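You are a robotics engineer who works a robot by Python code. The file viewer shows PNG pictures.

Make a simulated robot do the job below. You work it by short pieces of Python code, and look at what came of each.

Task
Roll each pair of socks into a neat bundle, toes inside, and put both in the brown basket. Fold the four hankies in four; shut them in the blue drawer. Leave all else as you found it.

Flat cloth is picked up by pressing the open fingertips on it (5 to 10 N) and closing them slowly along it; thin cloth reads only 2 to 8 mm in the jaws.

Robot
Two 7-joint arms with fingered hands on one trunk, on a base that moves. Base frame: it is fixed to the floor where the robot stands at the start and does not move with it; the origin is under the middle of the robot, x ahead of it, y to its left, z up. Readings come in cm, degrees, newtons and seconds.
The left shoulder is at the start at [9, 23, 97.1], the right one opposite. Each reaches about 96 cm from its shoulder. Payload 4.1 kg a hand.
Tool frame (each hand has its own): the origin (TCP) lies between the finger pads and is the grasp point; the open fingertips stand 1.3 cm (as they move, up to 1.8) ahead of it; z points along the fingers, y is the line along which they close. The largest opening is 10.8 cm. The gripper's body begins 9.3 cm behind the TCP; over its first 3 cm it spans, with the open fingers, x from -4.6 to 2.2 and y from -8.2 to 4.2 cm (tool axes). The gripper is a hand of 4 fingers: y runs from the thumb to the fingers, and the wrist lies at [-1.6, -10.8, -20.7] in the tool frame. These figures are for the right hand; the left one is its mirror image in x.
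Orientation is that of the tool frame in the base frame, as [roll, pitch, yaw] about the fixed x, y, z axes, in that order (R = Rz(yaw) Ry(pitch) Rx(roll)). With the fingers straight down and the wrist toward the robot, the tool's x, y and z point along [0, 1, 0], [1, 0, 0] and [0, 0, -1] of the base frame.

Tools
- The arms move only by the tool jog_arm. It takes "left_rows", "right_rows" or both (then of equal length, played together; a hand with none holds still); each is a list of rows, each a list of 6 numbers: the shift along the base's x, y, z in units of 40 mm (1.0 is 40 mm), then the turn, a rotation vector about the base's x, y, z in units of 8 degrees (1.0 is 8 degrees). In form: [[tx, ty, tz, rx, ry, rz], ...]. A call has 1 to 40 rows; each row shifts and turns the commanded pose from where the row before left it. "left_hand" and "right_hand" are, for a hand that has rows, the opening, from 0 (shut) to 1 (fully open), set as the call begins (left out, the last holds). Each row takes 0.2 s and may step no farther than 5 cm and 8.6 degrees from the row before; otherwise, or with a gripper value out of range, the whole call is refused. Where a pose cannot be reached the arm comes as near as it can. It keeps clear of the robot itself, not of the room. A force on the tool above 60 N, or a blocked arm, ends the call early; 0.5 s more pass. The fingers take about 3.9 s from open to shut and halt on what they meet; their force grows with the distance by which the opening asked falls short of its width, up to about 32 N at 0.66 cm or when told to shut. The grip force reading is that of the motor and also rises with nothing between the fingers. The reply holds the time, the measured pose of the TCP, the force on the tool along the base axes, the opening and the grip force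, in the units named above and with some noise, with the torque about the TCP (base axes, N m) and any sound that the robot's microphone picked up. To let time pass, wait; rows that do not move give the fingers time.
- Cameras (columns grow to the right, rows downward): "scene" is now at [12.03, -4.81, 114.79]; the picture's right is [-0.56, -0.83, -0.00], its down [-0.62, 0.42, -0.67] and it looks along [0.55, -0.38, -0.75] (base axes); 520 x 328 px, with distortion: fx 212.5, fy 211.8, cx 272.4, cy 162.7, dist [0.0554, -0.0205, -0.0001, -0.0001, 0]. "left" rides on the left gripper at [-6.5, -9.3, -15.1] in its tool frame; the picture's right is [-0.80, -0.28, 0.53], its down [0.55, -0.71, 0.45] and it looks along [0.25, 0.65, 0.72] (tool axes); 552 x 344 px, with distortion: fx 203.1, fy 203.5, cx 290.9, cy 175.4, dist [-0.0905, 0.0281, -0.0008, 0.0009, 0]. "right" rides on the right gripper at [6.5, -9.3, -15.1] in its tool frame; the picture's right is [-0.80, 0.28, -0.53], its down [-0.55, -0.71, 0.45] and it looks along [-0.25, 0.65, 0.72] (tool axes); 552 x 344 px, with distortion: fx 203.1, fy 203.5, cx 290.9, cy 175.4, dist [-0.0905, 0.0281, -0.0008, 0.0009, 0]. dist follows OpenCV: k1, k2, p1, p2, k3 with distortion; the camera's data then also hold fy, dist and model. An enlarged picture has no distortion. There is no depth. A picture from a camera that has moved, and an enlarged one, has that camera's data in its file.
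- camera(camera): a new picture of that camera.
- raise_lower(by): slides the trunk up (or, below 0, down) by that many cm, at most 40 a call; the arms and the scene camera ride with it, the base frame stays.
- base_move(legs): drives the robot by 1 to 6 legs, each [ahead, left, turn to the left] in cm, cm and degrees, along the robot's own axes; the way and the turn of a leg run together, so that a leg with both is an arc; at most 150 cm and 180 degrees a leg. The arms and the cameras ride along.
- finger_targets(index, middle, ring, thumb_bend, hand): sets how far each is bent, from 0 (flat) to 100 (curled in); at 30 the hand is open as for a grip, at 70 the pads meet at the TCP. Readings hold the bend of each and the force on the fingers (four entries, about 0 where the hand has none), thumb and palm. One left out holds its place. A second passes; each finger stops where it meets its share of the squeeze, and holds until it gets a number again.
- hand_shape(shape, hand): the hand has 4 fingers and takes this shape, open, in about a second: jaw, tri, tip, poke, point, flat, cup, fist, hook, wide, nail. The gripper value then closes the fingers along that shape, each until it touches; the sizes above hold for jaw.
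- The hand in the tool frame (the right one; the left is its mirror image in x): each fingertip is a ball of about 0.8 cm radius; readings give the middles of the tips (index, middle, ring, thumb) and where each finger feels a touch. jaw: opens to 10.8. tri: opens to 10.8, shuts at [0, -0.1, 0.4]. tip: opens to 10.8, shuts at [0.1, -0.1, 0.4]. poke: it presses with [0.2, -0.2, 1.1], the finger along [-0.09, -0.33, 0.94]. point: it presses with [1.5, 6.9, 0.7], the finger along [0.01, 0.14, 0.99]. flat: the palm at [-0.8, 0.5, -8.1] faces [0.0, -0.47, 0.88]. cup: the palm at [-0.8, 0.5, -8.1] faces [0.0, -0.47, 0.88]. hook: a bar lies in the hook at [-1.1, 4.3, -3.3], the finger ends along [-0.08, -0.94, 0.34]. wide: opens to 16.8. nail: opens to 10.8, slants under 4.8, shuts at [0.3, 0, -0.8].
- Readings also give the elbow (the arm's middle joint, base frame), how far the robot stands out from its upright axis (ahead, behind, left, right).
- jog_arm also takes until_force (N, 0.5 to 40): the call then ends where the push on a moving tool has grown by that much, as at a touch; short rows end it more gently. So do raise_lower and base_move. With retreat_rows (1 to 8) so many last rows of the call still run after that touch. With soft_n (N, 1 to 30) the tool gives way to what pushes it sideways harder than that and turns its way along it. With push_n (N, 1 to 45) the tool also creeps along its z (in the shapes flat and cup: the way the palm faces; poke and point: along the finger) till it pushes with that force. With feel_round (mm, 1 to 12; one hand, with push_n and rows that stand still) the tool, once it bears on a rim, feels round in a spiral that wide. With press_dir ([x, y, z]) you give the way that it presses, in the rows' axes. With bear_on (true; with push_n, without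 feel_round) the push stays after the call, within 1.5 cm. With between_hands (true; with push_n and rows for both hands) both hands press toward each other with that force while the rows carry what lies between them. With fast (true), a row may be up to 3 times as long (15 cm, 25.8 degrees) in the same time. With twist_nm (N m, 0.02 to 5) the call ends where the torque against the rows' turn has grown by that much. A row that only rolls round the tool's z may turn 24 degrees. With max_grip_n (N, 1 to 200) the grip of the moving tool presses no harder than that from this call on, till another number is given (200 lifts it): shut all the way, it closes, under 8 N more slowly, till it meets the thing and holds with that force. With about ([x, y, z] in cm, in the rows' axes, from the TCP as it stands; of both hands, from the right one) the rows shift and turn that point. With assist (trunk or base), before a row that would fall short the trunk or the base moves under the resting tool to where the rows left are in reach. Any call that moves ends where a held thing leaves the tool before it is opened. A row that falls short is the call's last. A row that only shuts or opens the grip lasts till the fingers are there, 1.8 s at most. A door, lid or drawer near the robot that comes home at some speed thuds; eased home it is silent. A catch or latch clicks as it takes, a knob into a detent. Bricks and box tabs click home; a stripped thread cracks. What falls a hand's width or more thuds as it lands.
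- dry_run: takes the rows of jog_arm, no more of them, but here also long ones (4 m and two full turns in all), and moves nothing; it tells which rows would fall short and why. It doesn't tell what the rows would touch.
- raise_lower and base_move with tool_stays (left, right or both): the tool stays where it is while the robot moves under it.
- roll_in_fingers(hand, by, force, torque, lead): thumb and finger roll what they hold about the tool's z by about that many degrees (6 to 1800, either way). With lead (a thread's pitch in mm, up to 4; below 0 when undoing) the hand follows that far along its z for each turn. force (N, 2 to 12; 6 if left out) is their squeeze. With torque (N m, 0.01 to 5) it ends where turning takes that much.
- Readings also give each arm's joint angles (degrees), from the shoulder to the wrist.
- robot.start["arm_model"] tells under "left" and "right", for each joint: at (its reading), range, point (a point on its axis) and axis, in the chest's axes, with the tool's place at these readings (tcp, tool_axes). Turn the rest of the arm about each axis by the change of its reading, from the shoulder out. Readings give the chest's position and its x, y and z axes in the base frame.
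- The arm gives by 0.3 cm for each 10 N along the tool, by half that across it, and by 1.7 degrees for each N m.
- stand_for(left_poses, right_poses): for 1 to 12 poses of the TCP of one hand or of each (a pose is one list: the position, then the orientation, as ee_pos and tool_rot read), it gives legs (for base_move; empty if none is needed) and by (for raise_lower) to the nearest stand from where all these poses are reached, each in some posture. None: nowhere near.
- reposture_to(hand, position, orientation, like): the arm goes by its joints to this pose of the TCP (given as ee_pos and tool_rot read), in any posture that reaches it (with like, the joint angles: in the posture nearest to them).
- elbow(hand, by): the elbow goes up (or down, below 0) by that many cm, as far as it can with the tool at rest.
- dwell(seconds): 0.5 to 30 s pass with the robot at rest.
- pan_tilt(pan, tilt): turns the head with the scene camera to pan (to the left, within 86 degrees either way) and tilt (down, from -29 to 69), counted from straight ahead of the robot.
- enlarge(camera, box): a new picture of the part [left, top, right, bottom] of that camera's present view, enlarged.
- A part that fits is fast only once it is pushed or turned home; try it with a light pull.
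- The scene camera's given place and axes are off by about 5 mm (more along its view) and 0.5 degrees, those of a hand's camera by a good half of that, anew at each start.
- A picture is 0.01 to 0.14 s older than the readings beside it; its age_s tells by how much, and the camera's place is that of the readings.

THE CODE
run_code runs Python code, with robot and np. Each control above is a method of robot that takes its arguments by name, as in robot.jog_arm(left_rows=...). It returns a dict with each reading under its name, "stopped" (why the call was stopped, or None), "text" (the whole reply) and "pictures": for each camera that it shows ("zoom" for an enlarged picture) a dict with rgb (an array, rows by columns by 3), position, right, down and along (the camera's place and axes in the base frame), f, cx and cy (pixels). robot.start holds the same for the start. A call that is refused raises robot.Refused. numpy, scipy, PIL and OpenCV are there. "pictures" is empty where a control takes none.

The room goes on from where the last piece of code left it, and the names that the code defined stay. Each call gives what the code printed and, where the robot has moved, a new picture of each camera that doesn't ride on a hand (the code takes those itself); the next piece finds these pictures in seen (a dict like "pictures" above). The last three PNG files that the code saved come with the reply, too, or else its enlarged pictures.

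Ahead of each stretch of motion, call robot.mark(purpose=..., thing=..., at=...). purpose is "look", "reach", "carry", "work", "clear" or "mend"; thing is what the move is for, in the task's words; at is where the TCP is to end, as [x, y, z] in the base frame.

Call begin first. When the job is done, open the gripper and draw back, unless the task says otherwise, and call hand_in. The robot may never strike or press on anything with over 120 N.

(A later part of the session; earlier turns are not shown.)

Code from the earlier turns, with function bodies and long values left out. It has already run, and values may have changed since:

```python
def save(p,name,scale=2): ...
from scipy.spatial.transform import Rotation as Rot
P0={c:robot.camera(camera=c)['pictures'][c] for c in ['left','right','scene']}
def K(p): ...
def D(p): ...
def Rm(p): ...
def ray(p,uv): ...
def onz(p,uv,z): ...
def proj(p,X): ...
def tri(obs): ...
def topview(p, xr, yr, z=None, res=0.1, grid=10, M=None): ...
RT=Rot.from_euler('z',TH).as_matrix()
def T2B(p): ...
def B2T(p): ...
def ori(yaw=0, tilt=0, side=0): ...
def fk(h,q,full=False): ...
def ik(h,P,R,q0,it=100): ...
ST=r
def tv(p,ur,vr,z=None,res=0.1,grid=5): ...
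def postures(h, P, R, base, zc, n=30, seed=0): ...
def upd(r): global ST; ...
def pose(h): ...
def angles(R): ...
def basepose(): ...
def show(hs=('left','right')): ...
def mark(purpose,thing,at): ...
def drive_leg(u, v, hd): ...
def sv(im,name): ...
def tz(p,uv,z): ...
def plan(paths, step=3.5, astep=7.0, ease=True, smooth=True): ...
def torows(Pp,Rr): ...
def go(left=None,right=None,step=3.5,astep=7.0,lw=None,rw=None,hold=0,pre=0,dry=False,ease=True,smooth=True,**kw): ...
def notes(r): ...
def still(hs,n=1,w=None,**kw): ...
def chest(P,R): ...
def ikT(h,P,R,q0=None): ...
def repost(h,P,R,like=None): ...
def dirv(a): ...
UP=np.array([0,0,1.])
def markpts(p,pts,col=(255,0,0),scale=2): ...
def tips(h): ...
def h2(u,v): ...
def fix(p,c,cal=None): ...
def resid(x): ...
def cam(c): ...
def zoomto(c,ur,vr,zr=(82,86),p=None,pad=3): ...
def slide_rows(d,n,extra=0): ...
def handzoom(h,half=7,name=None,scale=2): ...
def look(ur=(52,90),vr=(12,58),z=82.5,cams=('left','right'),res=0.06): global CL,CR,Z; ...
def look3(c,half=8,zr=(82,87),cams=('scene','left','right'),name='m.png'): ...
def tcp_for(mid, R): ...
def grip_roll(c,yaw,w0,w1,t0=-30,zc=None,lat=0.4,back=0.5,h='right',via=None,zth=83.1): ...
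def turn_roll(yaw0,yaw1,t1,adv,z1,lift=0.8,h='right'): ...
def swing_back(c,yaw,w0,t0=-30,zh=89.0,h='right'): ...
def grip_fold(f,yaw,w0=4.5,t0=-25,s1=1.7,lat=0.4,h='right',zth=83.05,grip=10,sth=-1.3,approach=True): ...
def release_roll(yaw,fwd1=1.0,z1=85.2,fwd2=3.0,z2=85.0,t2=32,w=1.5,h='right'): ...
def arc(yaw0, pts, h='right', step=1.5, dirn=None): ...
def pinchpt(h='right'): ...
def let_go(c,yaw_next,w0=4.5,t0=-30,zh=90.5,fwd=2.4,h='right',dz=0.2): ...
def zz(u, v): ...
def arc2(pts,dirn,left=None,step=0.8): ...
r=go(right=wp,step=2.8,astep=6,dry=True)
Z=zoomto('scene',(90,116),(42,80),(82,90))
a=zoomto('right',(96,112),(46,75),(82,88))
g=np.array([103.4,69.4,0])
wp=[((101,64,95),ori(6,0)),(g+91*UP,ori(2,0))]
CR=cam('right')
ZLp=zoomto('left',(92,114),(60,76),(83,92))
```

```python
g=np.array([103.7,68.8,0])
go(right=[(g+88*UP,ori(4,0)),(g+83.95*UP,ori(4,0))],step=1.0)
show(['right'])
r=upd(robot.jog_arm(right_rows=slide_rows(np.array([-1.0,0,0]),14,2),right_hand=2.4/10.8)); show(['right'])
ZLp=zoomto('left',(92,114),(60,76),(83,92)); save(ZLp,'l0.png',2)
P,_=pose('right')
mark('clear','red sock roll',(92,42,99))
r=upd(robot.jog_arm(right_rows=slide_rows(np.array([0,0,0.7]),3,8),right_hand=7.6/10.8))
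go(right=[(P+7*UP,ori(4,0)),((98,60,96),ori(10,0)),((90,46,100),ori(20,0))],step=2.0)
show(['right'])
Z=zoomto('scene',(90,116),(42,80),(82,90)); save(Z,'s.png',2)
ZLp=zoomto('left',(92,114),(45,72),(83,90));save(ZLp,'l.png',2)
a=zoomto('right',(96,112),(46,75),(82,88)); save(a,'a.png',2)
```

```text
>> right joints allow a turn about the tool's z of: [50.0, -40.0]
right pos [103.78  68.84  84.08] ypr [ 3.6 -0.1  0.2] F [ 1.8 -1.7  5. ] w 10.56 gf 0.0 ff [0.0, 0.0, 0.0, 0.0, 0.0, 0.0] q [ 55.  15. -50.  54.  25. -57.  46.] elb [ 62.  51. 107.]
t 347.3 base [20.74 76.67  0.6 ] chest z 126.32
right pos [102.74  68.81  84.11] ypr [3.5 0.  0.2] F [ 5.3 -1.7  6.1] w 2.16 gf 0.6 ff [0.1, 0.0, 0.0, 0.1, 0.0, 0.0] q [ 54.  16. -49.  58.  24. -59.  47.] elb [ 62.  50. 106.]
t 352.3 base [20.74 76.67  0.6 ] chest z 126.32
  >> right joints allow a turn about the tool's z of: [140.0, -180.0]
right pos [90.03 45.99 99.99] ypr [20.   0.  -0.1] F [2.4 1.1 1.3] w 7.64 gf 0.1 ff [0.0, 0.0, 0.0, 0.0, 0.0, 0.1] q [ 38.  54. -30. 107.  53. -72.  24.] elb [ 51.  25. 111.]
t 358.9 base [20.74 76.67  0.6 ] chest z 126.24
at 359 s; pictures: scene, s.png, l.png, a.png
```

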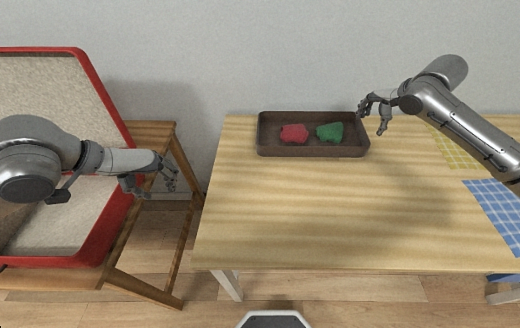

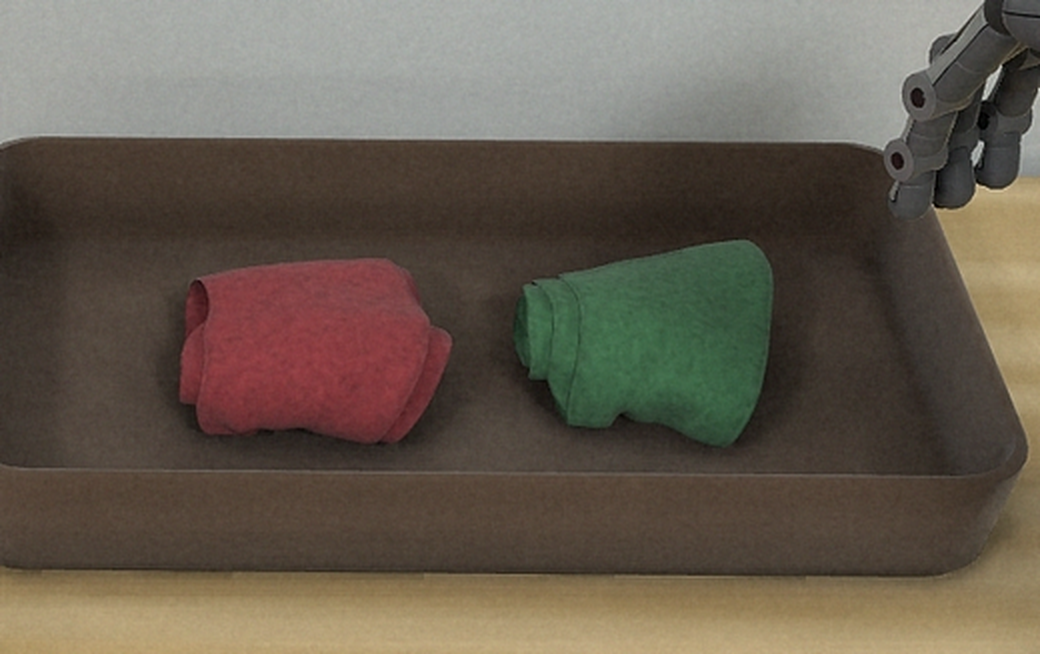

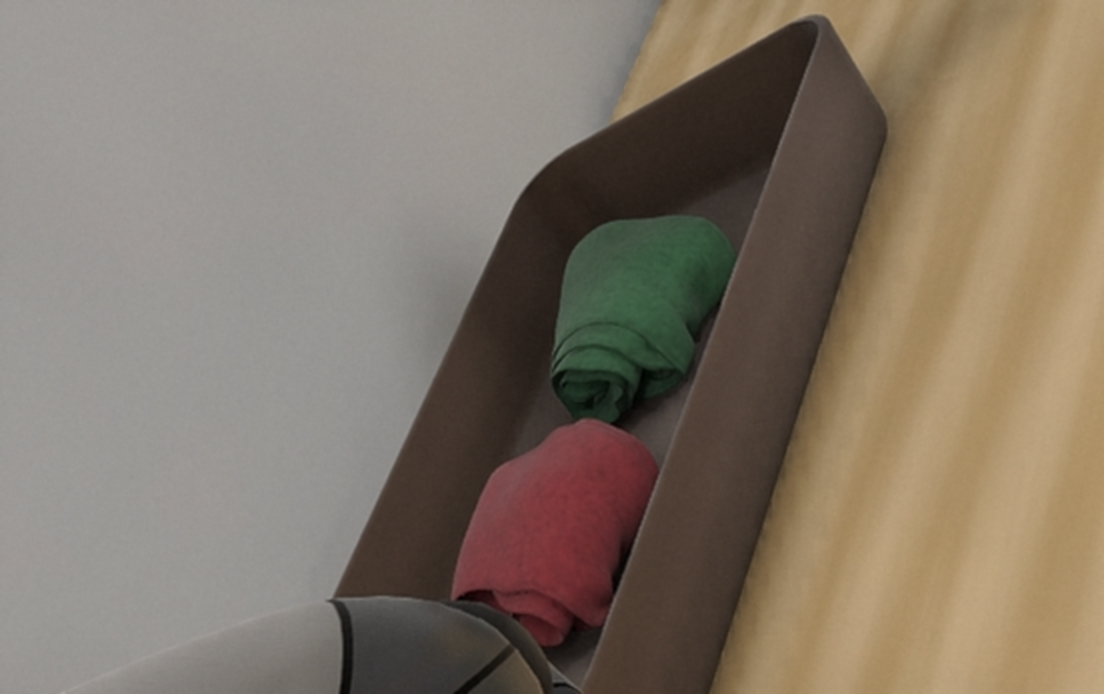

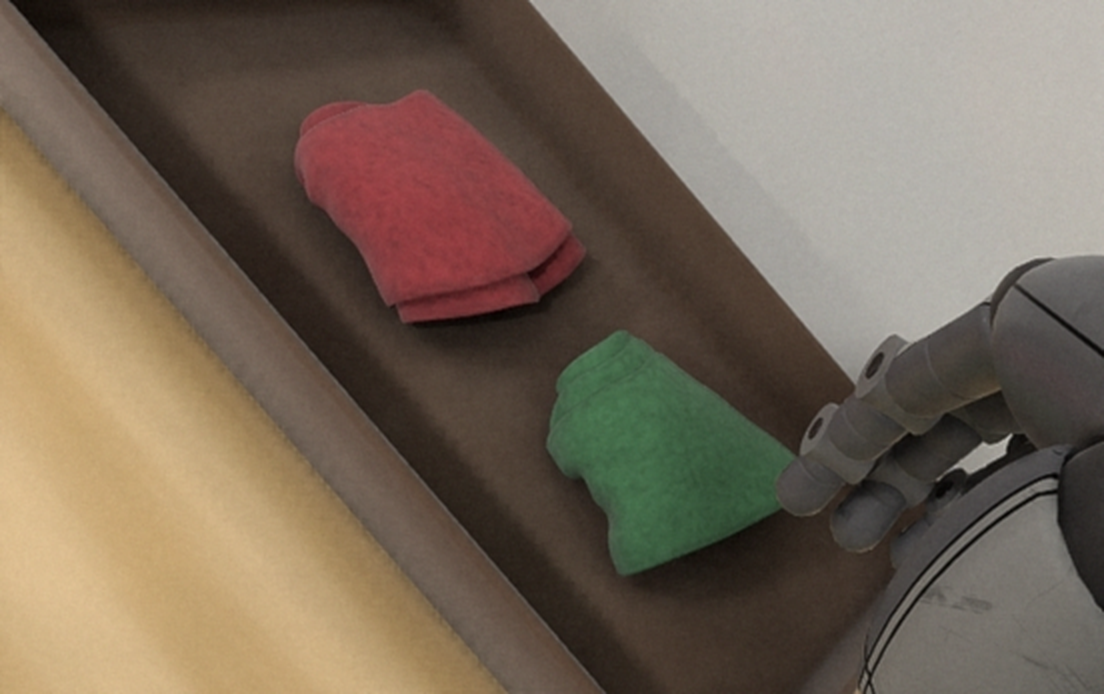

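```python
def chk(h,poses,base,zc,q0):
    Rb=Rot.from_euler('z',base[2],degrees=True).as_matrix(); q=np.array(q0,float)
    for P,R_ in poses:
        q,e=ik(h,Rb.T@(np.array(P,float)-[base[0],base[1],zc]),Rb.T@R_,q)
        pts=fk(h,q,True)[2]@Rb.T+[base[0],base[1],zc]
        print(h[0],np.array(P),angles(R_).round(),'q',q.round(),'e',round(e,1),'elb',pts[3].round(),'wr',pts[5].round())
qR=ST['right_joint angles']; qL=ST['left_joint angles']
print('drawer')
chk('right',[((60,-16,96),ori(10,-20)),((42,-16.5,88),ori(0,-50)),((42,-16.5,76),ori(0,-60)),((48,-16.5,73),ori(0,-60)),((38,-16.5,73),ori(0,-60)),((27,-16.5,73),ori(0,-60)),((22,-16.5,76),ori(0,-60))],(9,15,0),126,[20,30,-30,110,10,-60,20])
print('fold 1')
chk('right',[((80,-14,83.5),ori(10,0)),((68,-14,95),ori(10,-20)),((55,-14,85),ori(10,-35))],(9,-3,0),126,[20,20,-30,110,10,-60,20])
print('fold 2')
chk('right',[((61,-15,83.5),ori(90,-5)),((61,-3,94),ori(90,20)),((61,8,85),ori(90,40))],(9,-3,0),126,[30,40,-45,110,90,-50,-30])
print('into drawer')
chk('left',[((61,8,83.5),ori(-90,-15)),((50,-10,98),ori(-90,-25)),((41,-38,85),ori(-90,-35)),((41,-27,71.5),ori(-90,-10)),((41,0,71.5),ori(-90,-10))],(9,-3,0),126,[30,40,-45,110,90,-50,-30])
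```

```text
drawer
r [ 60 -16  96] [ 10. -20.   0.] q [ -5.  41. -12. 139.  16. -65.  30.] e 0.0 elb [ 16. -34.  97.] wr [ 43. -21. 112.]
r [ 42.  -16.5  88. ] [  0. -50.   0.] q [-50.   8.  -8. 130. -13.   7.  18.] e 0.0 elb [-13. -10. 100.] wr [ 19. -18.  93.]
r [ 42.  -16.5  76. ] [  0. -60.   0.] q [-42.   3.  -6. 100.  -7.  38.  10.] e 0.0 elb [-8. -8. 95.] wr [ 19. -18.  77.]
r [ 48.  -16.5  73. ] [  0. -60.   0.] q [-32.   3.  -4.  92.  -6.  37.   8.] e 0.0 elb [-2. -9. 92.] wr [ 25. -18.  74.]
r [ 38.  -16.5  73. ] [  0. -60.   0.] q [-43.   4.  -6.  93.  -6.  46.   8.] e 0.0 elb [-9. -8. 96.] wr [ 15. -18.  74.]
r [ 27.  -16.5  73. ] [  0. -60.   0.] q [-54.   5.  -7.  90.  -6.  59.   8.] e 0.0 elb [-14.  -8. 101.] wr [  4. -18.  74.]
r [ 22.  -16.5  76. ] [  0. -60.   0.] q [-61.   6.  -7.  94.  -6.  63.   9.] e 0.0 elb [-17.  -7. 105.] wr [ -1. -18.  77.]
fold 1
r [ 80.  -14.   83.5] [10.  0.  0.] q [ 32.  12. -29.  86.  10. -73.  28.] e 0.0 elb [ 40. -31.  96.] wr [ 70. -17. 104.]
r [ 68 -14  95] [ 10. -20.   0.] q [ 15.  15. -32. 124.  -7. -78.  32.] e 0.0 elb [ 29. -34.  91.] wr [ 51. -19. 111.]
r [ 55 -14  85] [ 10. -35.   0.] q [-19.  13. -37. 121. -41. -35.  43.] e 0.0 elb [  5. -33.  90.] wr [ 35. -19.  96.]
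fold 2
r [ 61.  -15.   83.5] [90. -5.  0.] q [ 34.  48. -50. 112.  81. -58. -38.] e 0.0 elb [ 38. -51. 106.] wr [ 63. -28. 103.]
r [61 -3 94] [90. 20.  0.] q [ 59.  31. -61. 113.  70. -84.  -4.] e 0.0 elb [ 51. -38. 112.] wr [ 63.  -6. 117.]
r [61  8 85] [90. 40. -0.] q [ 67.   4. -76.  81.  65. -89.  -2.] e 0.0 elb [ 52. -19. 111.] wr [ 63.  13. 108.]
into drawer
l [61.   8.  83.5] [-90. -15.  -0.] q [ 30.  47. -45. 109.  90. -54. -48.] e 0.0 elb [ 36.  46. 104.] wr [ 63.  24. 101.]
l [ 50 -10  98] [-90. -25.  -0.] q [ 34.  34. -51. 134.  61. -54.  -7.] e 0.0 elb [ 39.  38. 100.] wr [ 52.   9. 112.]
l [ 41 -38  85] [-90. -35.   0.] q [ 23.  -4. -71.  97.  33. -34. -13.] e 0.0 elb [31. 14. 91.] wr [ 43. -17.  96.]
l [ 41.  -27.   71.5] [-90. -10.   0.] q [ 22.   3. -75.  94.  28. -49. -10.] e 0.0 elb [31. 19. 91.] wr [ 43. -13.  90.]
l [41.   0.  71.5] [-90. -10.   0.] q [ 17.  42. -71. 121.  43. -39. -21.] e 0.0 elb [28. 44. 98.] wr [43. 14. 90.]
at 359 s; pictures: none, as the robot has not moved
```

```python
b=basepose(); off=np.array([b[0]-9,b[1]-15,0])
mark('reach','blue drawer handle',(47.7,-16.7,73.1))
wl=[(np.array([70,30,104])+off,ori(-15,-10))]; wr=[(np.array([47,-16.7,96])+off,ori(0,-42))]
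r=go(left=wl,right=wr,dry=True,step=4.5)
if 'every row' in r['text']:
    go(left=wl,right=wr,step=4.5,lw=3.4,rw=4.0)
    upd(robot.base_move(legs=[drive_leg(9,15,0)]))
    upd(robot.pan_tilt(pan=-18,tilt=55))
show()
```

```text
9 rows; every row is in reach
left fingertips at the last pose, as now bent (base frame): [[105.2, 64.3, 104.0], [106.2, 66.0, 104.1], [107.0, 67.6, 104.5], [101.2, 67.9, 103.2]]
right fingertips at the last pose, as now bent (base frame): [[72.5, 27.4, 98.7], [72.0, 25.6, 98.8], [71.2, 24.0, 99.1], [65.4, 27.9, 92.7]]
  >> left joints allow a turn about the tool's z of: [240.0, -40.0]
  >> right joints allow a turn about the tool's z of: [50.0, -100.0]
left pos [ 70.24  30.06 104.01] ypr [-15.5 -10.1  -0.1] F [-1.1 -0.3 -1.6] w 3.29 gf 0.0 ff [0.0, 0.0, 0.0, 0.0, 0.0, 0.0] q [ 36.  38. -34. 130.  26. -90.  45.] elb [ 41.  59. 103.]
right pos [ 46.95 -16.78  96.05] ypr [  0.1 -41.7  -0.1] F [ 2.2  1.5 -0.3] w 4.05 gf 0.0 ff [0.0, 0.1, 0.1, 0.0, 0.0, 0.0] q [-42.  28. -12. 142. -33. -24.  51.] elb [ -8. -24. 100.]
t 366.7 base [ 9.36 15.52  0.2 ] chest z 126.22
at 367 s; pictures: scene
```

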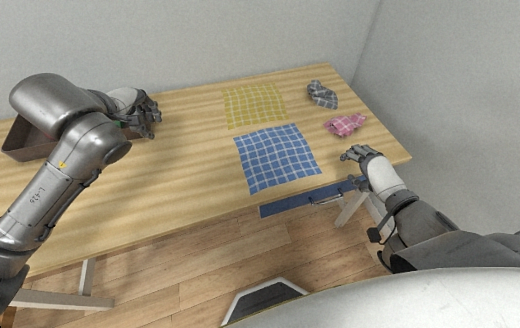

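```python
wp=[((41.5,-16.7,87),ori(0,-55)),((41.5,-16.7,75.5),ori(0,-62))]
r=go(right=wp,dry=True)
if 'every row' in r['text']: go(right=wp,step=3.5,rw=3.6)
show(['right'])
Z=zoomto('scene',(44,54),(-28,-5),(68,80)); CR=zoomto('right',(44,54),(-28,-5),(68,80))
H=[(47.9,-10.7,73.1),(47.5,-22.7,73.1)]
sv(markpts(Z,H),'s.png'); sv(markpts(CR,H),'r.png')
```

```text
8 rows; every row is in reach
right fingertips at the last pose, as now bent (base frame): [[37.4, -26.7, 77.8], [36.9, -28.5, 77.8], [36.2, -30.1, 78.0], [34.5, -27.0, 72.9]]
  >> right joints allow a turn about the tool's z of: [10.0, -180.0]
right pos [ 41.45 -16.57  75.47] ypr [  0.  -61.9  -0. ] F [4.1 0.2 1. ] w 3.59 gf 0.0 ff [0.0, 0.0, 0.0, 0.0, 0.0, 0.0] q [-41.  -1.  -0.  95. -16.  45.  16.] elb [-7. -6. 95.]
t 369.3 base [ 9.36 15.52  0.2 ] chest z 126.19
at 369 s; pictures: scene, s.png, r.png
```

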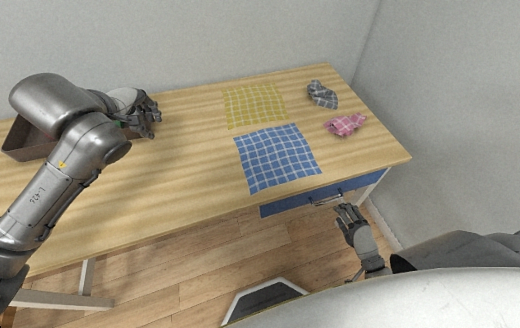

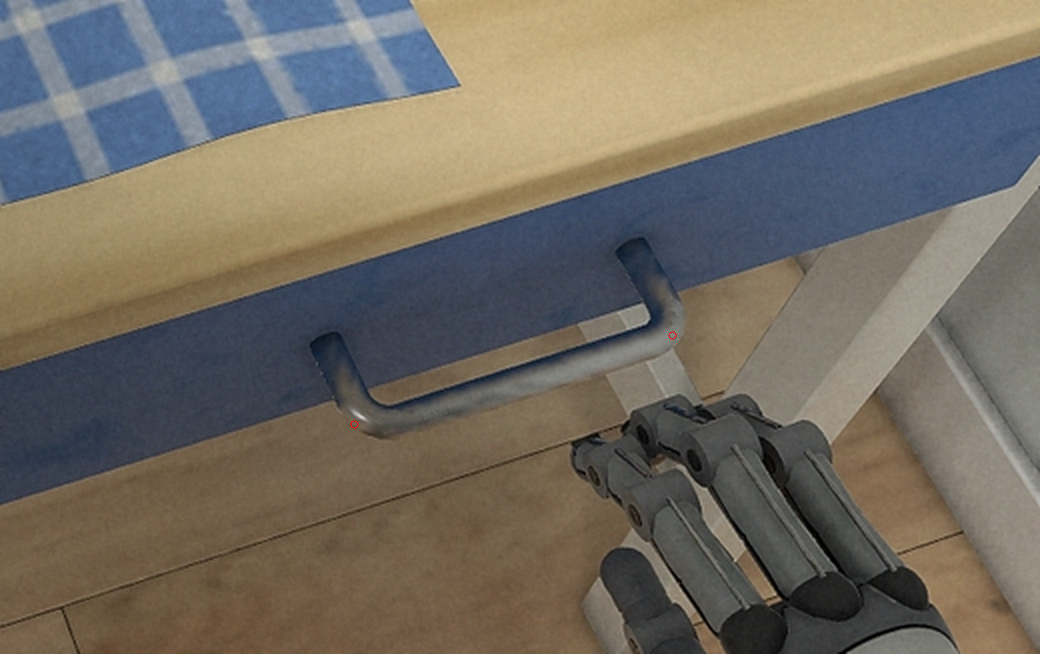

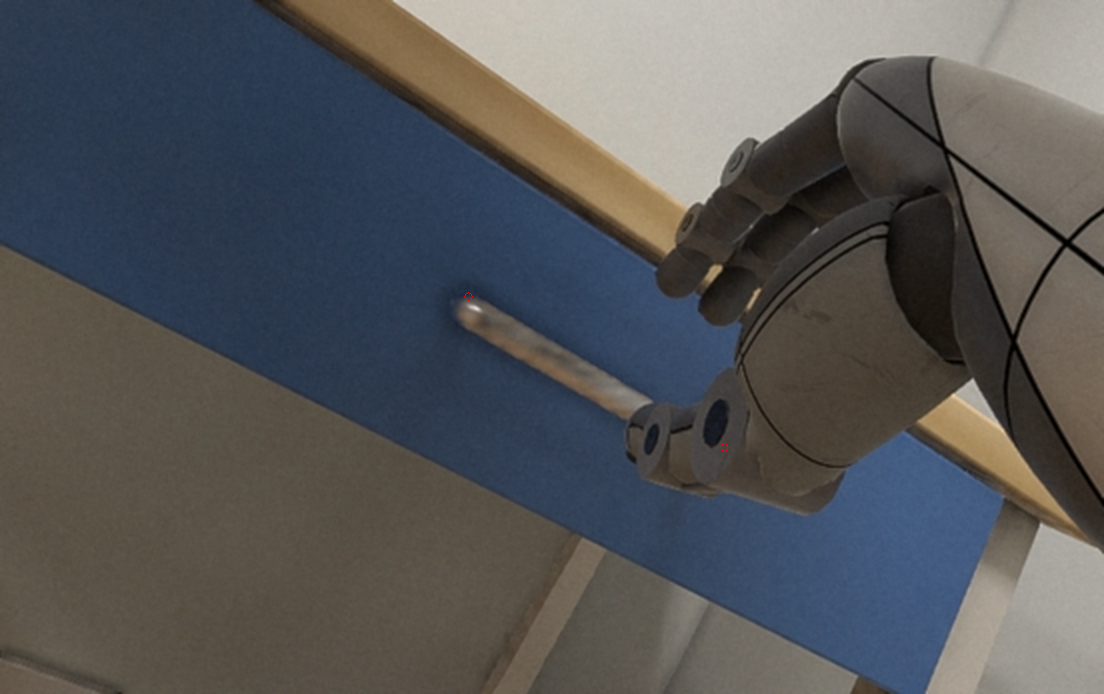

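```python
def linefrom(obs):
    # obs: [(picture, uv1, uv2)] x2 -> 3D line (table frame)
    N=[];c=[]
    for p,a,b in obs:
        d=ray(p,[a,b]); n=np.cross(d[0],d[1]); n/=np.linalg.norm(n); N.append(B2T(n)); c.append(n@np.array(p['position']))
    return np.array(N),np.array(c)
N,c=linefrom([(Z,h2(400,417),h2(645,343)),(CR,h2(490,324),h2(635,408))])
for v in (-12,-16.7,-21): print(np.linalg.solve(np.vstack([N,[0,1,0]]),np.r_[c,v]))
print(tz(Z,[h2(325,343),h2(633,247),h2(362,425),h2(678,335)],72.6))
X,e=tri([(Z,h2(1012,187)),(CR,h2(920,694))]); print(B2T(X),e)
X,e=tri([(Z,h2(1040,56)),(CR,h2(1003,500))]); print(B2T(X),e)
```

```text
[ 47.82 -12.    72.65]
[ 47.76 -16.7   72.66]
[ 47.7  -21.    72.67]
[[ 51.22 -11.17  72.6 ]
 [ 51.26 -23.35  72.6 ]
 [ 47.97 -11.11  72.6 ]
 [ 47.62 -23.16  72.6 ]]
[ 51.23 -41.62  67.19] [0.11, 0.11]
[ 50.66 -39.18  77.81] [1.24, 1.24]
at 369 s; pictures: none, as the robot has not moved
```

```python
Rh=ori(0,-62)
go(right=[((44.8,-16.4,74.2),Rh),((48.25,-16.4,72.4),Rh)],step=1.5,rw=3.2)
still(['right'],7,w=0,max_grip_n=25); show(['right']); print(ST['right_fingertips'])
mark('work','blue drawer',(27,-16.4,72.4))
P,R_=pose('right')
go(right=[(P+[-6,0,0],R_)],step=1.0,soft_n=8); show(['right'])
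save(zoomto('scene',(36,56),(-44,12),(68,82)),'s.png',2)
```

```text
>> right joints allow a turn about the tool's z of: [10.0, -120.0]
  >> left_mean force: [-1.45, -0.11, -0.58]
  >> right_mean force: [5.3, -1.63, -0.25]
  >> right_touch: [[1.02, 0.56, -0.55], [-0.77, 0.4, -0.34], [-2.77, 0.73, -0.73], [0.38, -0.07, -0.61]]
  >> right joints allow a turn about the tool's z of: [10.0, -120.0]
right pos [ 48.44 -16.44  72.12] ypr [ -0.  -61.8   0. ] F [ 7.8 -0.9 -0.7] w 0.0 gf 25.4 ff [14.9, 3.4, 1.4, 0.0, 21.3, 0.0] q [-30.  -2.   1.  86. -14.  43.  14.] elb [-0. -7. 91.]
t 374.0 base [ 9.37 15.52  0.2 ] chest z 126.19
[[0.98, 0.57, 0.45], [-0.95, 0.34, 0.33], [-2.65, 1.01, -0.12], [0.22, -0.32, 0.09]]
  >> right_touch: [[1.1, 0.74, -0.64], [-0.7, 0.37, -0.4], [-2.68, 0.67, -0.73], [0.18, -0.09, -0.6]]
  >> right joints allow a turn about the tool's z of: [10.0, -180.0]
right pos [ 42.48 -16.48  72.12] ypr [ -0.6 -61.8   0.4] F [8.2 0.  0.5] w 0.0 gf 25.1 ff [15.8, 3.8, 1.5, 0.0, 22.4, 0.0] q [-37.  -1.   0.  88. -14.  48.  14.] elb [-4. -6. 94.]
t 376.1 base [ 9.37 15.52  0.2 ] chest z 126.19
at 376 s; pictures: scene, s.png
```

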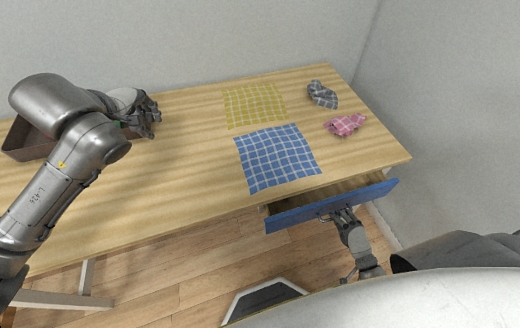

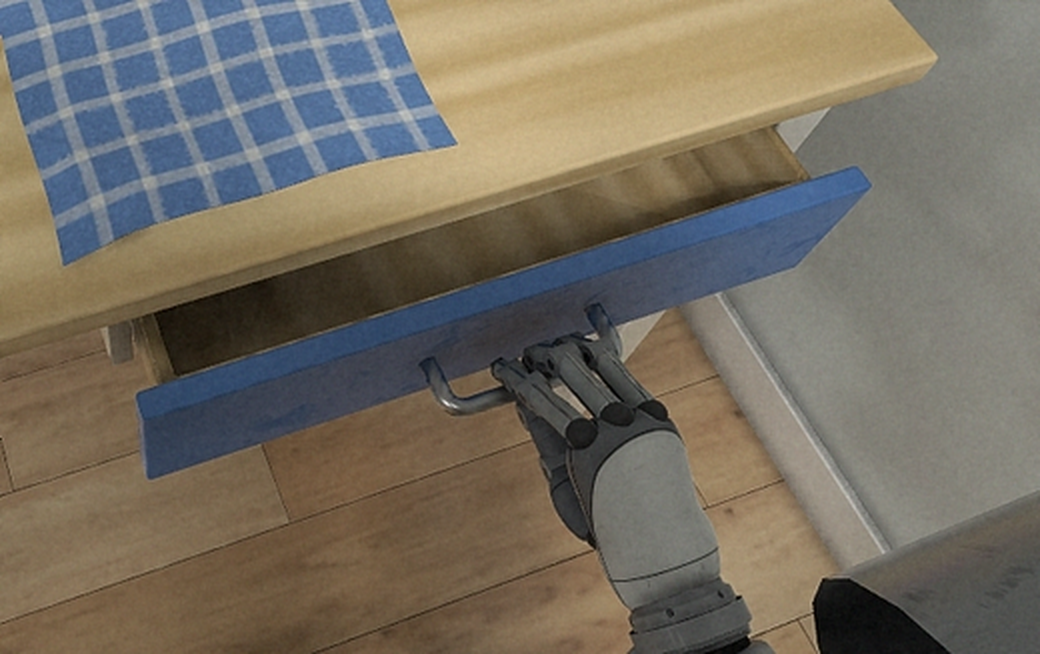

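```python
def handcam_at(h,P,R_):
    s=1 if h=='right' else -1; p=dict(P0[h]); RB=RT@R_
    p['position']=T2B(P)+RB@np.array([6.5*s,-9.3,-15.1]); p['right']=RB@np.array([-0.8,0.28*s,-0.53*s]); p['down']=RB@np.array([-0.55*s,-0.71,0.45]); p['along']=RB@np.array([-0.25*s,0.65,0.72]); return p
pc=handcam_at('right',np.array([64.6,48.87,89.04]),ori(98.7,0,0.5))
for zz_ in (22,26,30): print(zz_,tz(pc,[h2(153,248),h2(218,293),h2(325,235),h2(105,325),h2(135,215)],zz_)[:,:2]-[20.74,76.67])
for zz_ in (70,78): print(zz_,tz(pc,[h2(65,0),h2(345,0)],zz_)[:,:2]-[20.74,76.67])
P,R_=pose('right')
go(right=[(P+[-15.5,0,0],R_)],step=1.8,soft_n=8); show(['right'])
save(cam('scene'),'s.png',2)
```

```text
22 [[-22.46 -10.9 ]
 [ -9.21 -10.01]
 [ -9.27  14.96]
 [-13.12 -24.93]
 [-29.75  -8.18]]
26 [[-19.47 -12.22]
 [ -6.86 -11.37]
 [ -6.93  12.38]
 [-10.58 -25.56]
 [-26.41  -9.63]]
30 [[-16.48 -13.54]
 [ -4.52 -12.73]
 [ -4.58   9.81]
 [ -8.05 -26.2 ]
 [-23.06 -11.07]]
70 [[-10.02 -14.1 ]
 [-11.52  16.46]]
78 [[  1.44 -19.68]
 [  0.29   3.73]]
  >> right_touch: [[1.18, 0.6, -0.66], [-0.78, 0.3, -0.21], [-2.72, 0.73, -0.7], [0.24, -0.13, -0.69]]
  >> right joints allow a turn about the tool's z of: [20.0, -190.0]
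right pos [ 26.94 -16.5   72.13] ypr [ -0.8 -61.8   0.6] F [ 6.  -2.6 -2.4] w 0.0 gf 25.6 ff [15.1, 3.6, 1.3, 0.0, 23.1, 0.0] q [-51.   0.  -1.  84. -12.  65.  13.] elb [-12.  -5.  99.]
t 378.6 base [ 9.36 15.52  0.2 ] chest z 126.19
at 379 s; pictures: scene, s.png
```

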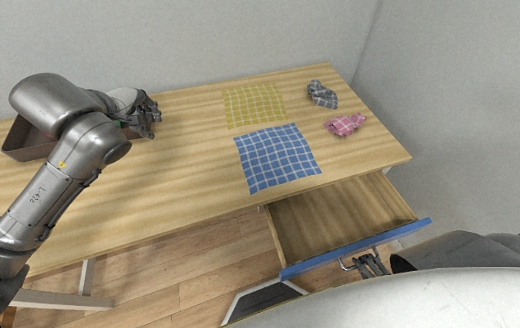

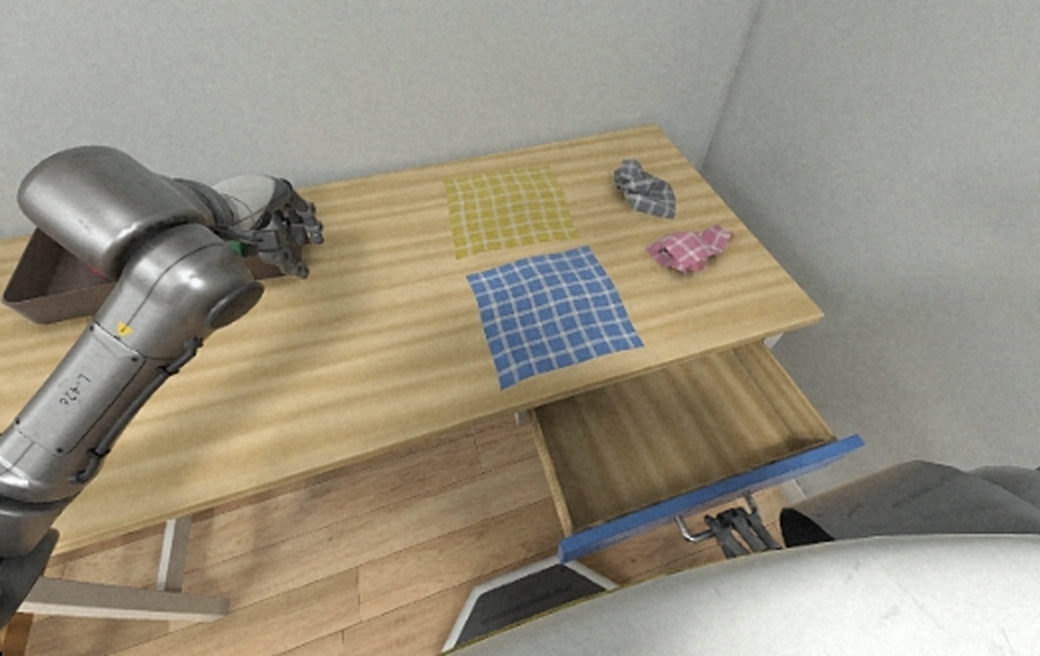

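```python
SC=cam('scene')
print('rim',tz(SC,[h2(533,412),h2(572,532),h2(762,342),h2(832,438)],77.5))
print('floor',tz(SC,[h2(722,352),h2(790,435)],68.5))
chk('left',[((30,-38,85),ori(-90,-35)),((30,-27,71.5),ori(-90,-10)),((30,-8,71.5),ori(-90,-10)),((30,-8,71.5),ori(-75,-10))],(10,-3,0),126,[23,-4,-71,97,33,-34,-13])
P,R_=pose('right')
go(right=[(P+[-11,0,0],R_)],step=1.2,dry=True)
```

```text
rim [[ 50.92   5.65  77.5 ]
 [ 31.71   5.77  77.5 ]
 [ 51.19 -39.21  77.5 ]
 [ 31.98 -38.73  77.5 ]]
floor [[ 55.47 -36.94  68.5 ]
 [ 36.03 -38.89  68.5 ]]
l [ 30 -38  85] [-90. -35.   0.] q [  6.  -6. -80. 104.  15. -39. -10.] e 0.0 elb [21. 14. 88.] wr [ 32. -17.  96.]
l [ 30.  -27.   71.5] [-90. -10.   0.] q [  5.   2. -81. 102.  12. -54.  -8.] e 0.0 elb [21. 19. 88.] wr [ 32. -13.  90.]
l [30.  -8.  71.5] [-90. -10.   0.] q [  3.  31. -77. 124.  18. -48. -13.] e 0.0 elb [19. 38. 92.] wr [32.  6. 90.]
l [30.  -8.  71.5] [-75. -10.  -0.] q [-10.  27. -72. 123.   3. -48.  -5.] e 0.0 elb [11. 35. 91.] wr [28.  6. 90.]
11 rows; every row is in reach
right fingertips at the last pose, as now bent (base frame): [[11.7, -19.1, 72.7], [10.9, -21.1, 72.4], [10.4, -22.7, 73.2], [10.9, -19.8, 72.0]]
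at 379 s; pictures: scene
```

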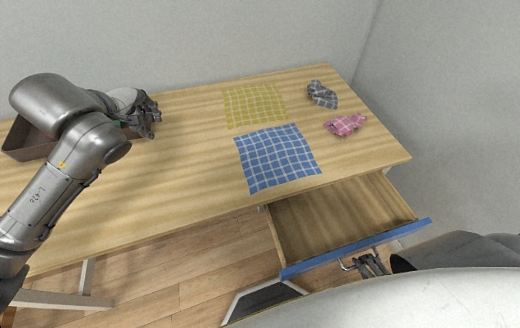

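```python
mark('work','blue drawer',(16,-16.5,72.1))
go(right=[(P+[-11,0,0],R_)],step=0.6,until_force=9); show(['right'])
```

```text
STOPPED: stopped in row 20 (right hand): the force on the tool changed by as much as was asked; the commanded pose now lies on the row's line, as far along as the tool got
  >> right_touch: [[1.09, 0.48, -0.35], -, [-2.68, 0.7, -0.85], [0.21, -0.13, -0.6]]
  >> right joints allow a turn about the tool's z of: [30.0, -140.0]
  >> stopped in row 20 (right hand): the force on the tool changed by as much as was asked; the commanded pose now lies on the row's line, as far along as the tool got
right pos [ 16.83 -16.51  72.09] ypr [ -1.2 -61.8   1.1] F [ 5.8 -3.4 -1.6] w 0.0 gf 25.0 ff [14.8, 0.0, 1.2, 0.0, 24.0, 0.0] q [-57.   2.  -2.  77. -10.  78.  12.] elb [-15.  -6. 103.]
t 383.6 base [ 9.36 15.52  0.2 ] chest z 126.19
at 384 s; pictures: scene
```

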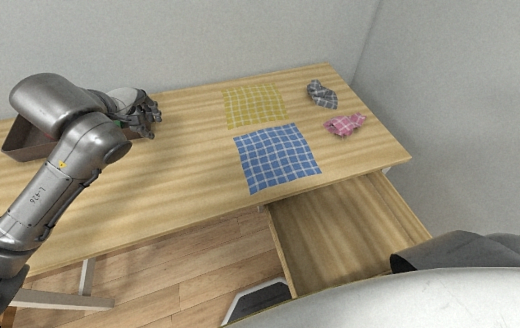

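```python
P,R_=pose('right')
wp=[(P+[-3.3,0,1.8],R_),((13.5,-20,81),ori(3,-58)),((22,-26,88),ori(8,-48)),((42,-22,95),ori(10,-30)),((68,0,98),ori(12,-10))]
r=go(right=wp,dry=True,step=4)
```

```text
22 rows; right hand would fall short: row 10, 11, 12, 13, 14, 15, 16, 17, 18, 19, 20, 21, 22 (row 10: joint 1, 4 at its end (1 is at the shoulder); short by 2.8 cm and 2.0 degrees; another posture of the arm reaches the last pose; with assist the robot looks for a place from which the rows are in reach)
right fingertips at the last pose, as now bent (base frame): [[66.1, -17.0, 98.0], [65.6, -19.1, 98.2], [66.2, -20.8, 98.6], [65.2, -17.9, 98.1]]
at 384 s; pictures: scene
```

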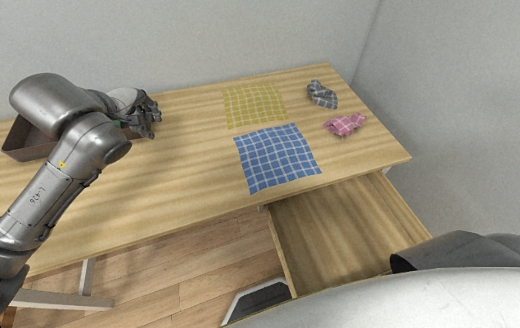

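```python
cands={
'a':[(P+[-3.3,0,1.8],R_),((13.5,-24,79),ori(10,-55)),((17,-32,84),ori(25,-42)),((34,-32,86),ori(35,-25)),((52,-18,93),ori(28,-12)),((70,3,96),ori(12,-5))],
'b':[(P+[-3.3,0,1.8],R_),((13.5,-22,80),ori(15,-52)),((19,-26,84),ori(40,-38)),((36,-24,86),ori(45,-22)),((52,-14,93),ori(32,-12)),((70,3,96),ori(12,-5))],
'c':[(P+[-3.3,0,1.8],R_),((13.5,-18,80),ori(0,-58)),((19,-19,84),ori(0,-52)),((36,-18,85),ori(5,-42)),((46,-14,90),ori(8,-35)),((70,3,96),ori(12,-5))],
}
for k,wp in cands.items():
    print(k); go(right=wp,dry=True,step=4)
chk('right',cands['b'],(9.4,15.5,0),126,ST['right_joint angles'])
```

```text
a
25 rows; every row is in reach
right fingertips at the last pose, as now bent (base frame): [[68.8, -14.7, 96.0], [68.3, -16.8, 96.1], [68.9, -18.5, 96.5], [67.9, -15.5, 96.1]]
b
25 rows; every row is in reach
right fingertips at the last pose, as now bent (base frame): [[68.7, -14.7, 96.0], [68.3, -16.8, 96.1], [68.9, -18.5, 96.5], [67.9, -15.5, 96.1]]
c
21 rows; right hand would fall short: row 12, 13, 14, 15, 16, 17, 18, 19, 20, 21 (row 12: joint 4, 5 at its end (1 is at the shoulder); short by 0.8 cm and 1.0 degrees; another posture of the arm reaches the last pose; with assist the robot looks for a place from which the rows are in reach)
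right fingertips at the last pose, as now bent (base frame): [[68.7, -14.7, 96.0], [68.3, -16.8, 96.2], [68.9, -18.5, 96.5], [67.9, -15.6, 96.1]]
r [ 13.53 -16.51  73.89] [ -1. -62.   1.] q [-61.   3.  -2.  78. -10.  81.  13.] e 0.0 elb [-17.  -5. 105.] wr [-10. -18.  74.]
r [ 13.5 -22.   80. ] [ 15. -52.  -0.] q [-65.   9.  13.  90. -28.  76.  35.] e 0.7 elb [-19.  -9. 108.] wr [ -8. -30.  84.]
r [ 19 -26  84] [ 40. -38.   0.] q [-64.  32.  14.  99. -37.  68.  50.] e 0.0 elb [-18. -24. 113.] wr [  4. -41.  94.]
r [ 36 -24  86] [ 45. -22.  -0.] q [-50.  56.   6. 113. -51.  38.  81.] e 0.0 elb [ -6. -37. 114.] wr [ 25. -38. 101.]
r [ 52 -14  93] [ 32. -12.   0.] q [ 24.  95. -74. 136. -20. -22.  91.] e 0.0 elb [ 22. -46. 128.] wr [ 40. -23. 111.]
r [70  3 96] [12. -5.  0.] q [ 63.  56. -82. 125.  26. -67.  85.] e 0.0 elb [ 46. -33. 120.] wr [ 58.  -1. 116.]
at 384 s; pictures: scene
```

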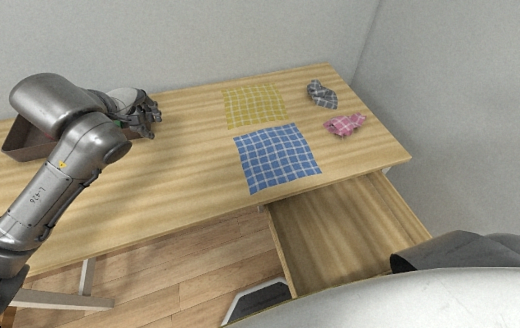

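```python
mark('clear','blue drawer handle',(13.5,-16.5,74))
still(['right'],4,w=3.2)
b=basepose(); off=np.array([b[0]-11,b[1]+5,0])
wp=cands['b'][:5]+[(np.array([77,-14,94])+off,ori(10,-3))]
PL,RL=pose('left'); tl=np.array([77,8.5,94])+off
wl=[(PL,RL)]*4+[(PL+(tl-PL)*0.3,ori(-13,-8)),(tl,ori(-10,-3))]
mark('reach','blue hankie',(77,-14,94))
r=go(right=wp,left=wl,dry=True,step=4)
if 'every row' in r['text']:
    go(right=wp,left=wl,step=4,rw=3.2)
    upd(robot.base_move(legs=[drive_leg(11,-5,0)]))
    upd(robot.pan_tilt(pan=0,tilt=56))
show()
```

```text
>> left_mean force: [-1.12, -0.46, -0.7]
  >> right_mean force: [3.23, -0.64, -0.15]
  >> right joints allow a turn about the tool's z of: [30.0, -140.0]
26 rows; every row is in reach
left fingertips at the last pose, as now bent (base frame): [[82.3, 5.7, 93.6], [83.1, 7.4, 93.7], [83.9, 9.0, 94.1], [78.2, 8.8, 93.5]]
right fingertips at the last pose, as now bent (base frame): [[76.6, -13.2, 94.1], [76.6, -15.1, 94.1], [76.5, -16.8, 94.5], [71.9, -13.8, 93.9]]
  >> left joints allow a turn about the tool's z of: [220.0, -80.0]
  >> right joints allow a turn about the tool's z of: [100.0, -50.0]
left pos [77.08  8.29 93.96] ypr [-10.2  -3.2   0.1] F [-0.5 -0.8 -2.1] w 3.29 gf 0.1 ff [0.1, 0.1, 0.1, 0.0, 0.0, 0.1] q [ 36.  31. -39. 112.  21. -84.  46.] elb [ 43.  34. 101.]
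right pos [ 76.83 -14.01  94.33] ypr [10.6 -3.4 -0. ] F [2.2 0.6 0.9] w 3.35 gf 0.1 ff [0.0, 0.1, 0.0, 0.0, 0.0, 0.1] q [ 64.  47. -81. 113.  30. -67.  82.] elb [ 51. -49. 118.]
t 396.7 base [11.   -5.09 -0.3 ] chest z 126.17
at 397 s; pictures: scene
```

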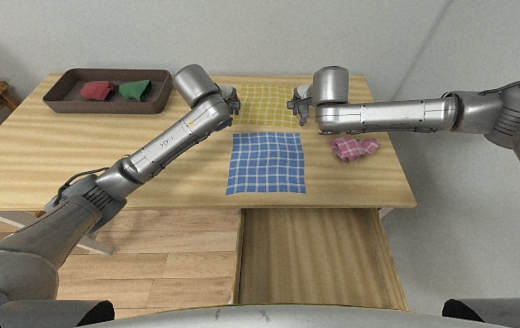

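```python
upd(robot.elbow(hand='right',by=-14)); show(['right'])
def multi(ur,vr,z=82.2,res=0.05,grid=2,cams=('scene','left','right'),name='t.png',zr=(82,84)):
    global VW
    VW={}; ims=[]
    for k in cams:
        try: VW[k]=zoomto(k,ur,vr,zr); ims.append(tv(VW[k],ur,vr,z=z,res=res,grid=grid))
        except Exception as e: print(k,'no view')
    sv(np.hstack(ims),name)
multi((50,90),(-20,14),res=0.065,grid=5)
save(VW['scene'],'s.png',2)
SC=cam('scene'); print('wall',tz(SC,[(418,275),(425,300)],0))
```

```text
right pos [ 76.79 -14.    94.3 ] ypr [10.6 -3.3  0.1] F [2.8 0.9 1.1] w 3.35 gf 0.0 ff [0.1, 0.0, 0.0, 0.0, 0.0, 0.0] q [ 43.  33. -50. 111.  22. -83.  56.] elb [ 46. -44. 104.]
t 397.9 base [11.   -5.09 -0.3 ] chest z 126.2
wall [[ 41.47 -91.7    0.  ]
 [ 29.12 -90.62   0.  ]]
at 398 s; pictures: scene, t.png, s.png
```

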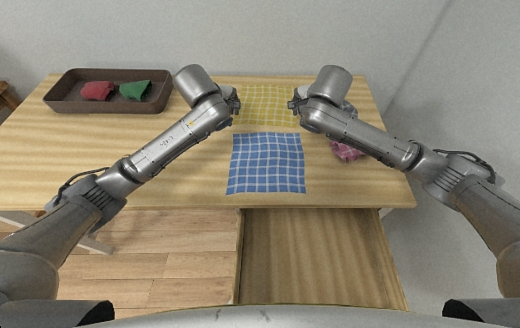

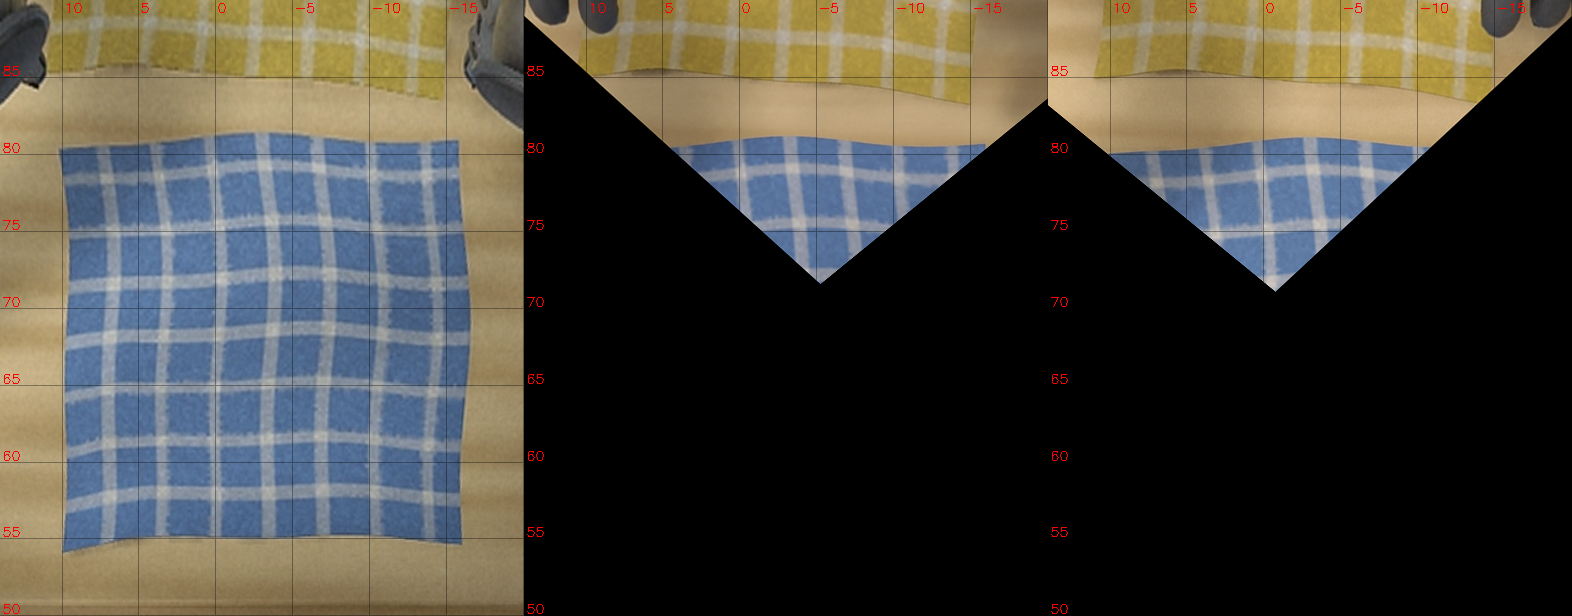

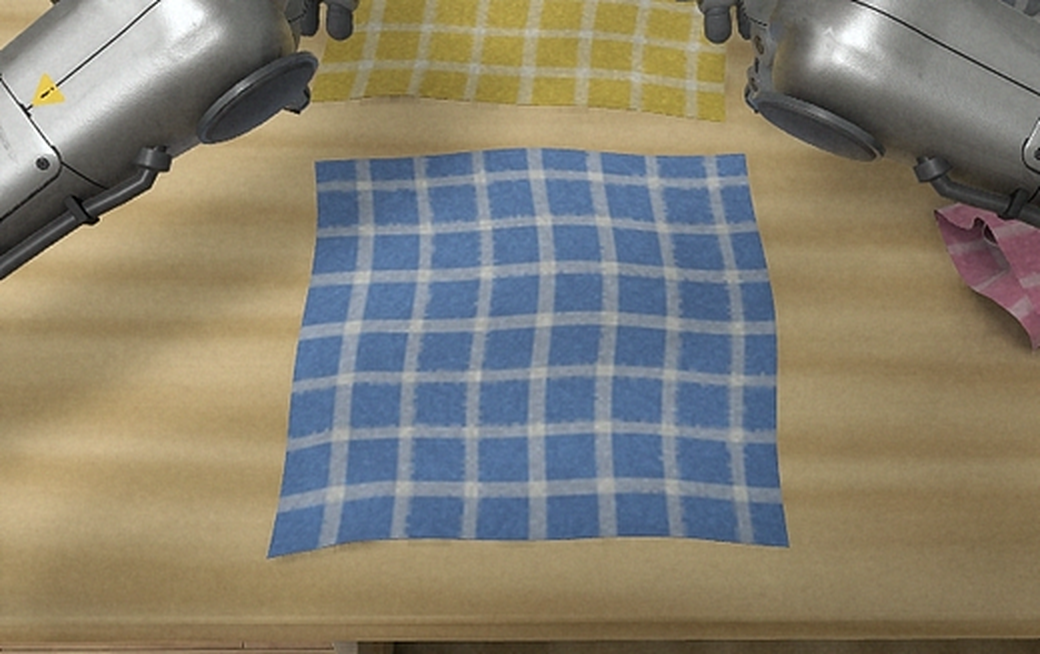

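```python
pL=np.array([80.3+0.8-2.35,7.8,0]); pR=np.array([80.8+0.8-2.35,-13.6,0])
mark('reach','blue hankie, far corners',pR+83.4*UP)
go(left=[(pL+83.7*UP,ori(-4))],right=[(pR+83.7*UP,ori(4))],lw=3.1,rw=3.1,step=2.0)
still(['left','right'],6,push_n=7); show()
r=upd(robot.jog_arm(left_rows=slide_rows(-1.3*dirv(-4),5,3),right_rows=slide_rows(-1.3*dirv(4),5,3),left_hand=0,right_hand=0,push_n=7,max_grip_n=10)); notes(r)
show(); print(ST['left_fingertips'],ST['right_fingertips'])
handzoom('left',half=5); handzoom('right',half=5)
```

```text
>> left joints allow a turn about the tool's z of: [140.0, -50.0]
  >> right joints allow a turn about the tool's z of: [50.0, -130.0]
  >> left_mean force: [-0.83, 0.24, 4.88]
  >> left_touch: [[-1.19, 2.34, 1.29], -, -, [-0.24, -2.84, 1.27]]
  >> right_mean force: [1.59, -2.18, 4.16]
  >> left joints allow a turn about the tool's z of: [140.0, -50.0]
  >> right joints allow a turn about the tool's z of: [50.0, -130.0]
left pos [78.72  7.73 83.15] ypr [-4.  -0.1 -0. ] F [-1.1  0.3  5.9] w 3.16 gf 0.1 ff [0.9, 0.0, 0.0, 0.0, 3.6, 0.0] q [ 32.  25. -43.  96.  13. -75.  49.] elb [41. 31. 98.]
right pos [ 79.22 -13.66  83.34] ypr [ 4.2  0.  -0.2] F [ 1.4 -2.7  7.5] w 3.05 gf 0.1 ff [0.0, 0.1, 0.0, 0.0, 0.3, 0.1] q [ 39.  26. -54.  93.  15. -74.  59.] elb [ 45. -41. 100.]
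t 402.1 base [11.   -5.09 -0.3 ] chest z 126.2
  >> left_mean force: [0.88, -0.41, 6.69]
  >> left_touch: [-, -, -, [-0.36, -1.48, 1.38]]
  >> right_mean force: [1.83, -1.61, 7.56]
  >> left joints allow a turn about the tool's z of: [160.0, -50.0]
  >> right joints allow a turn about the tool's z of: [50.0, -140.0]
left pos [77.41  7.82 83.18] ypr [-4.  -0.3  0. ] F [-0.2 -1.3  7.7] w 0.0 gf 10.1 ff [0.0, 0.0, 0.0, 0.1, 3.7, 0.1] q [ 31.  25. -43.  98.  12. -76.  49.] elb [41. 31. 97.]
right pos [ 78.   -13.7   83.45] ypr [ 4.2 -0.3 -0.1] F [ 1.7 -0.2  5.6] w 0.0 gf 10.2 ff [0.1, 0.0, 0.0, 0.0, 0.0, 0.0] q [ 38.  26. -54.  96.  14. -75.  60.] elb [ 44. -41. 100.]
t 404.2 base [10.99 -5.09 -0.3 ] chest z 126.2
[[-1.03, 0.42, 0.53], [0.95, 0.29, 0.44], [2.79, 0.02, 0.02], [-0.14, -1.01, 0.36]] [[0.88, 0.54, 0.46], [-0.98, 0.34, 0.43], [-2.69, 0.11, -0.04], [0.05, -0.74, 0.57]]
at 405 s; pictures: scene, l.png, r.png
```

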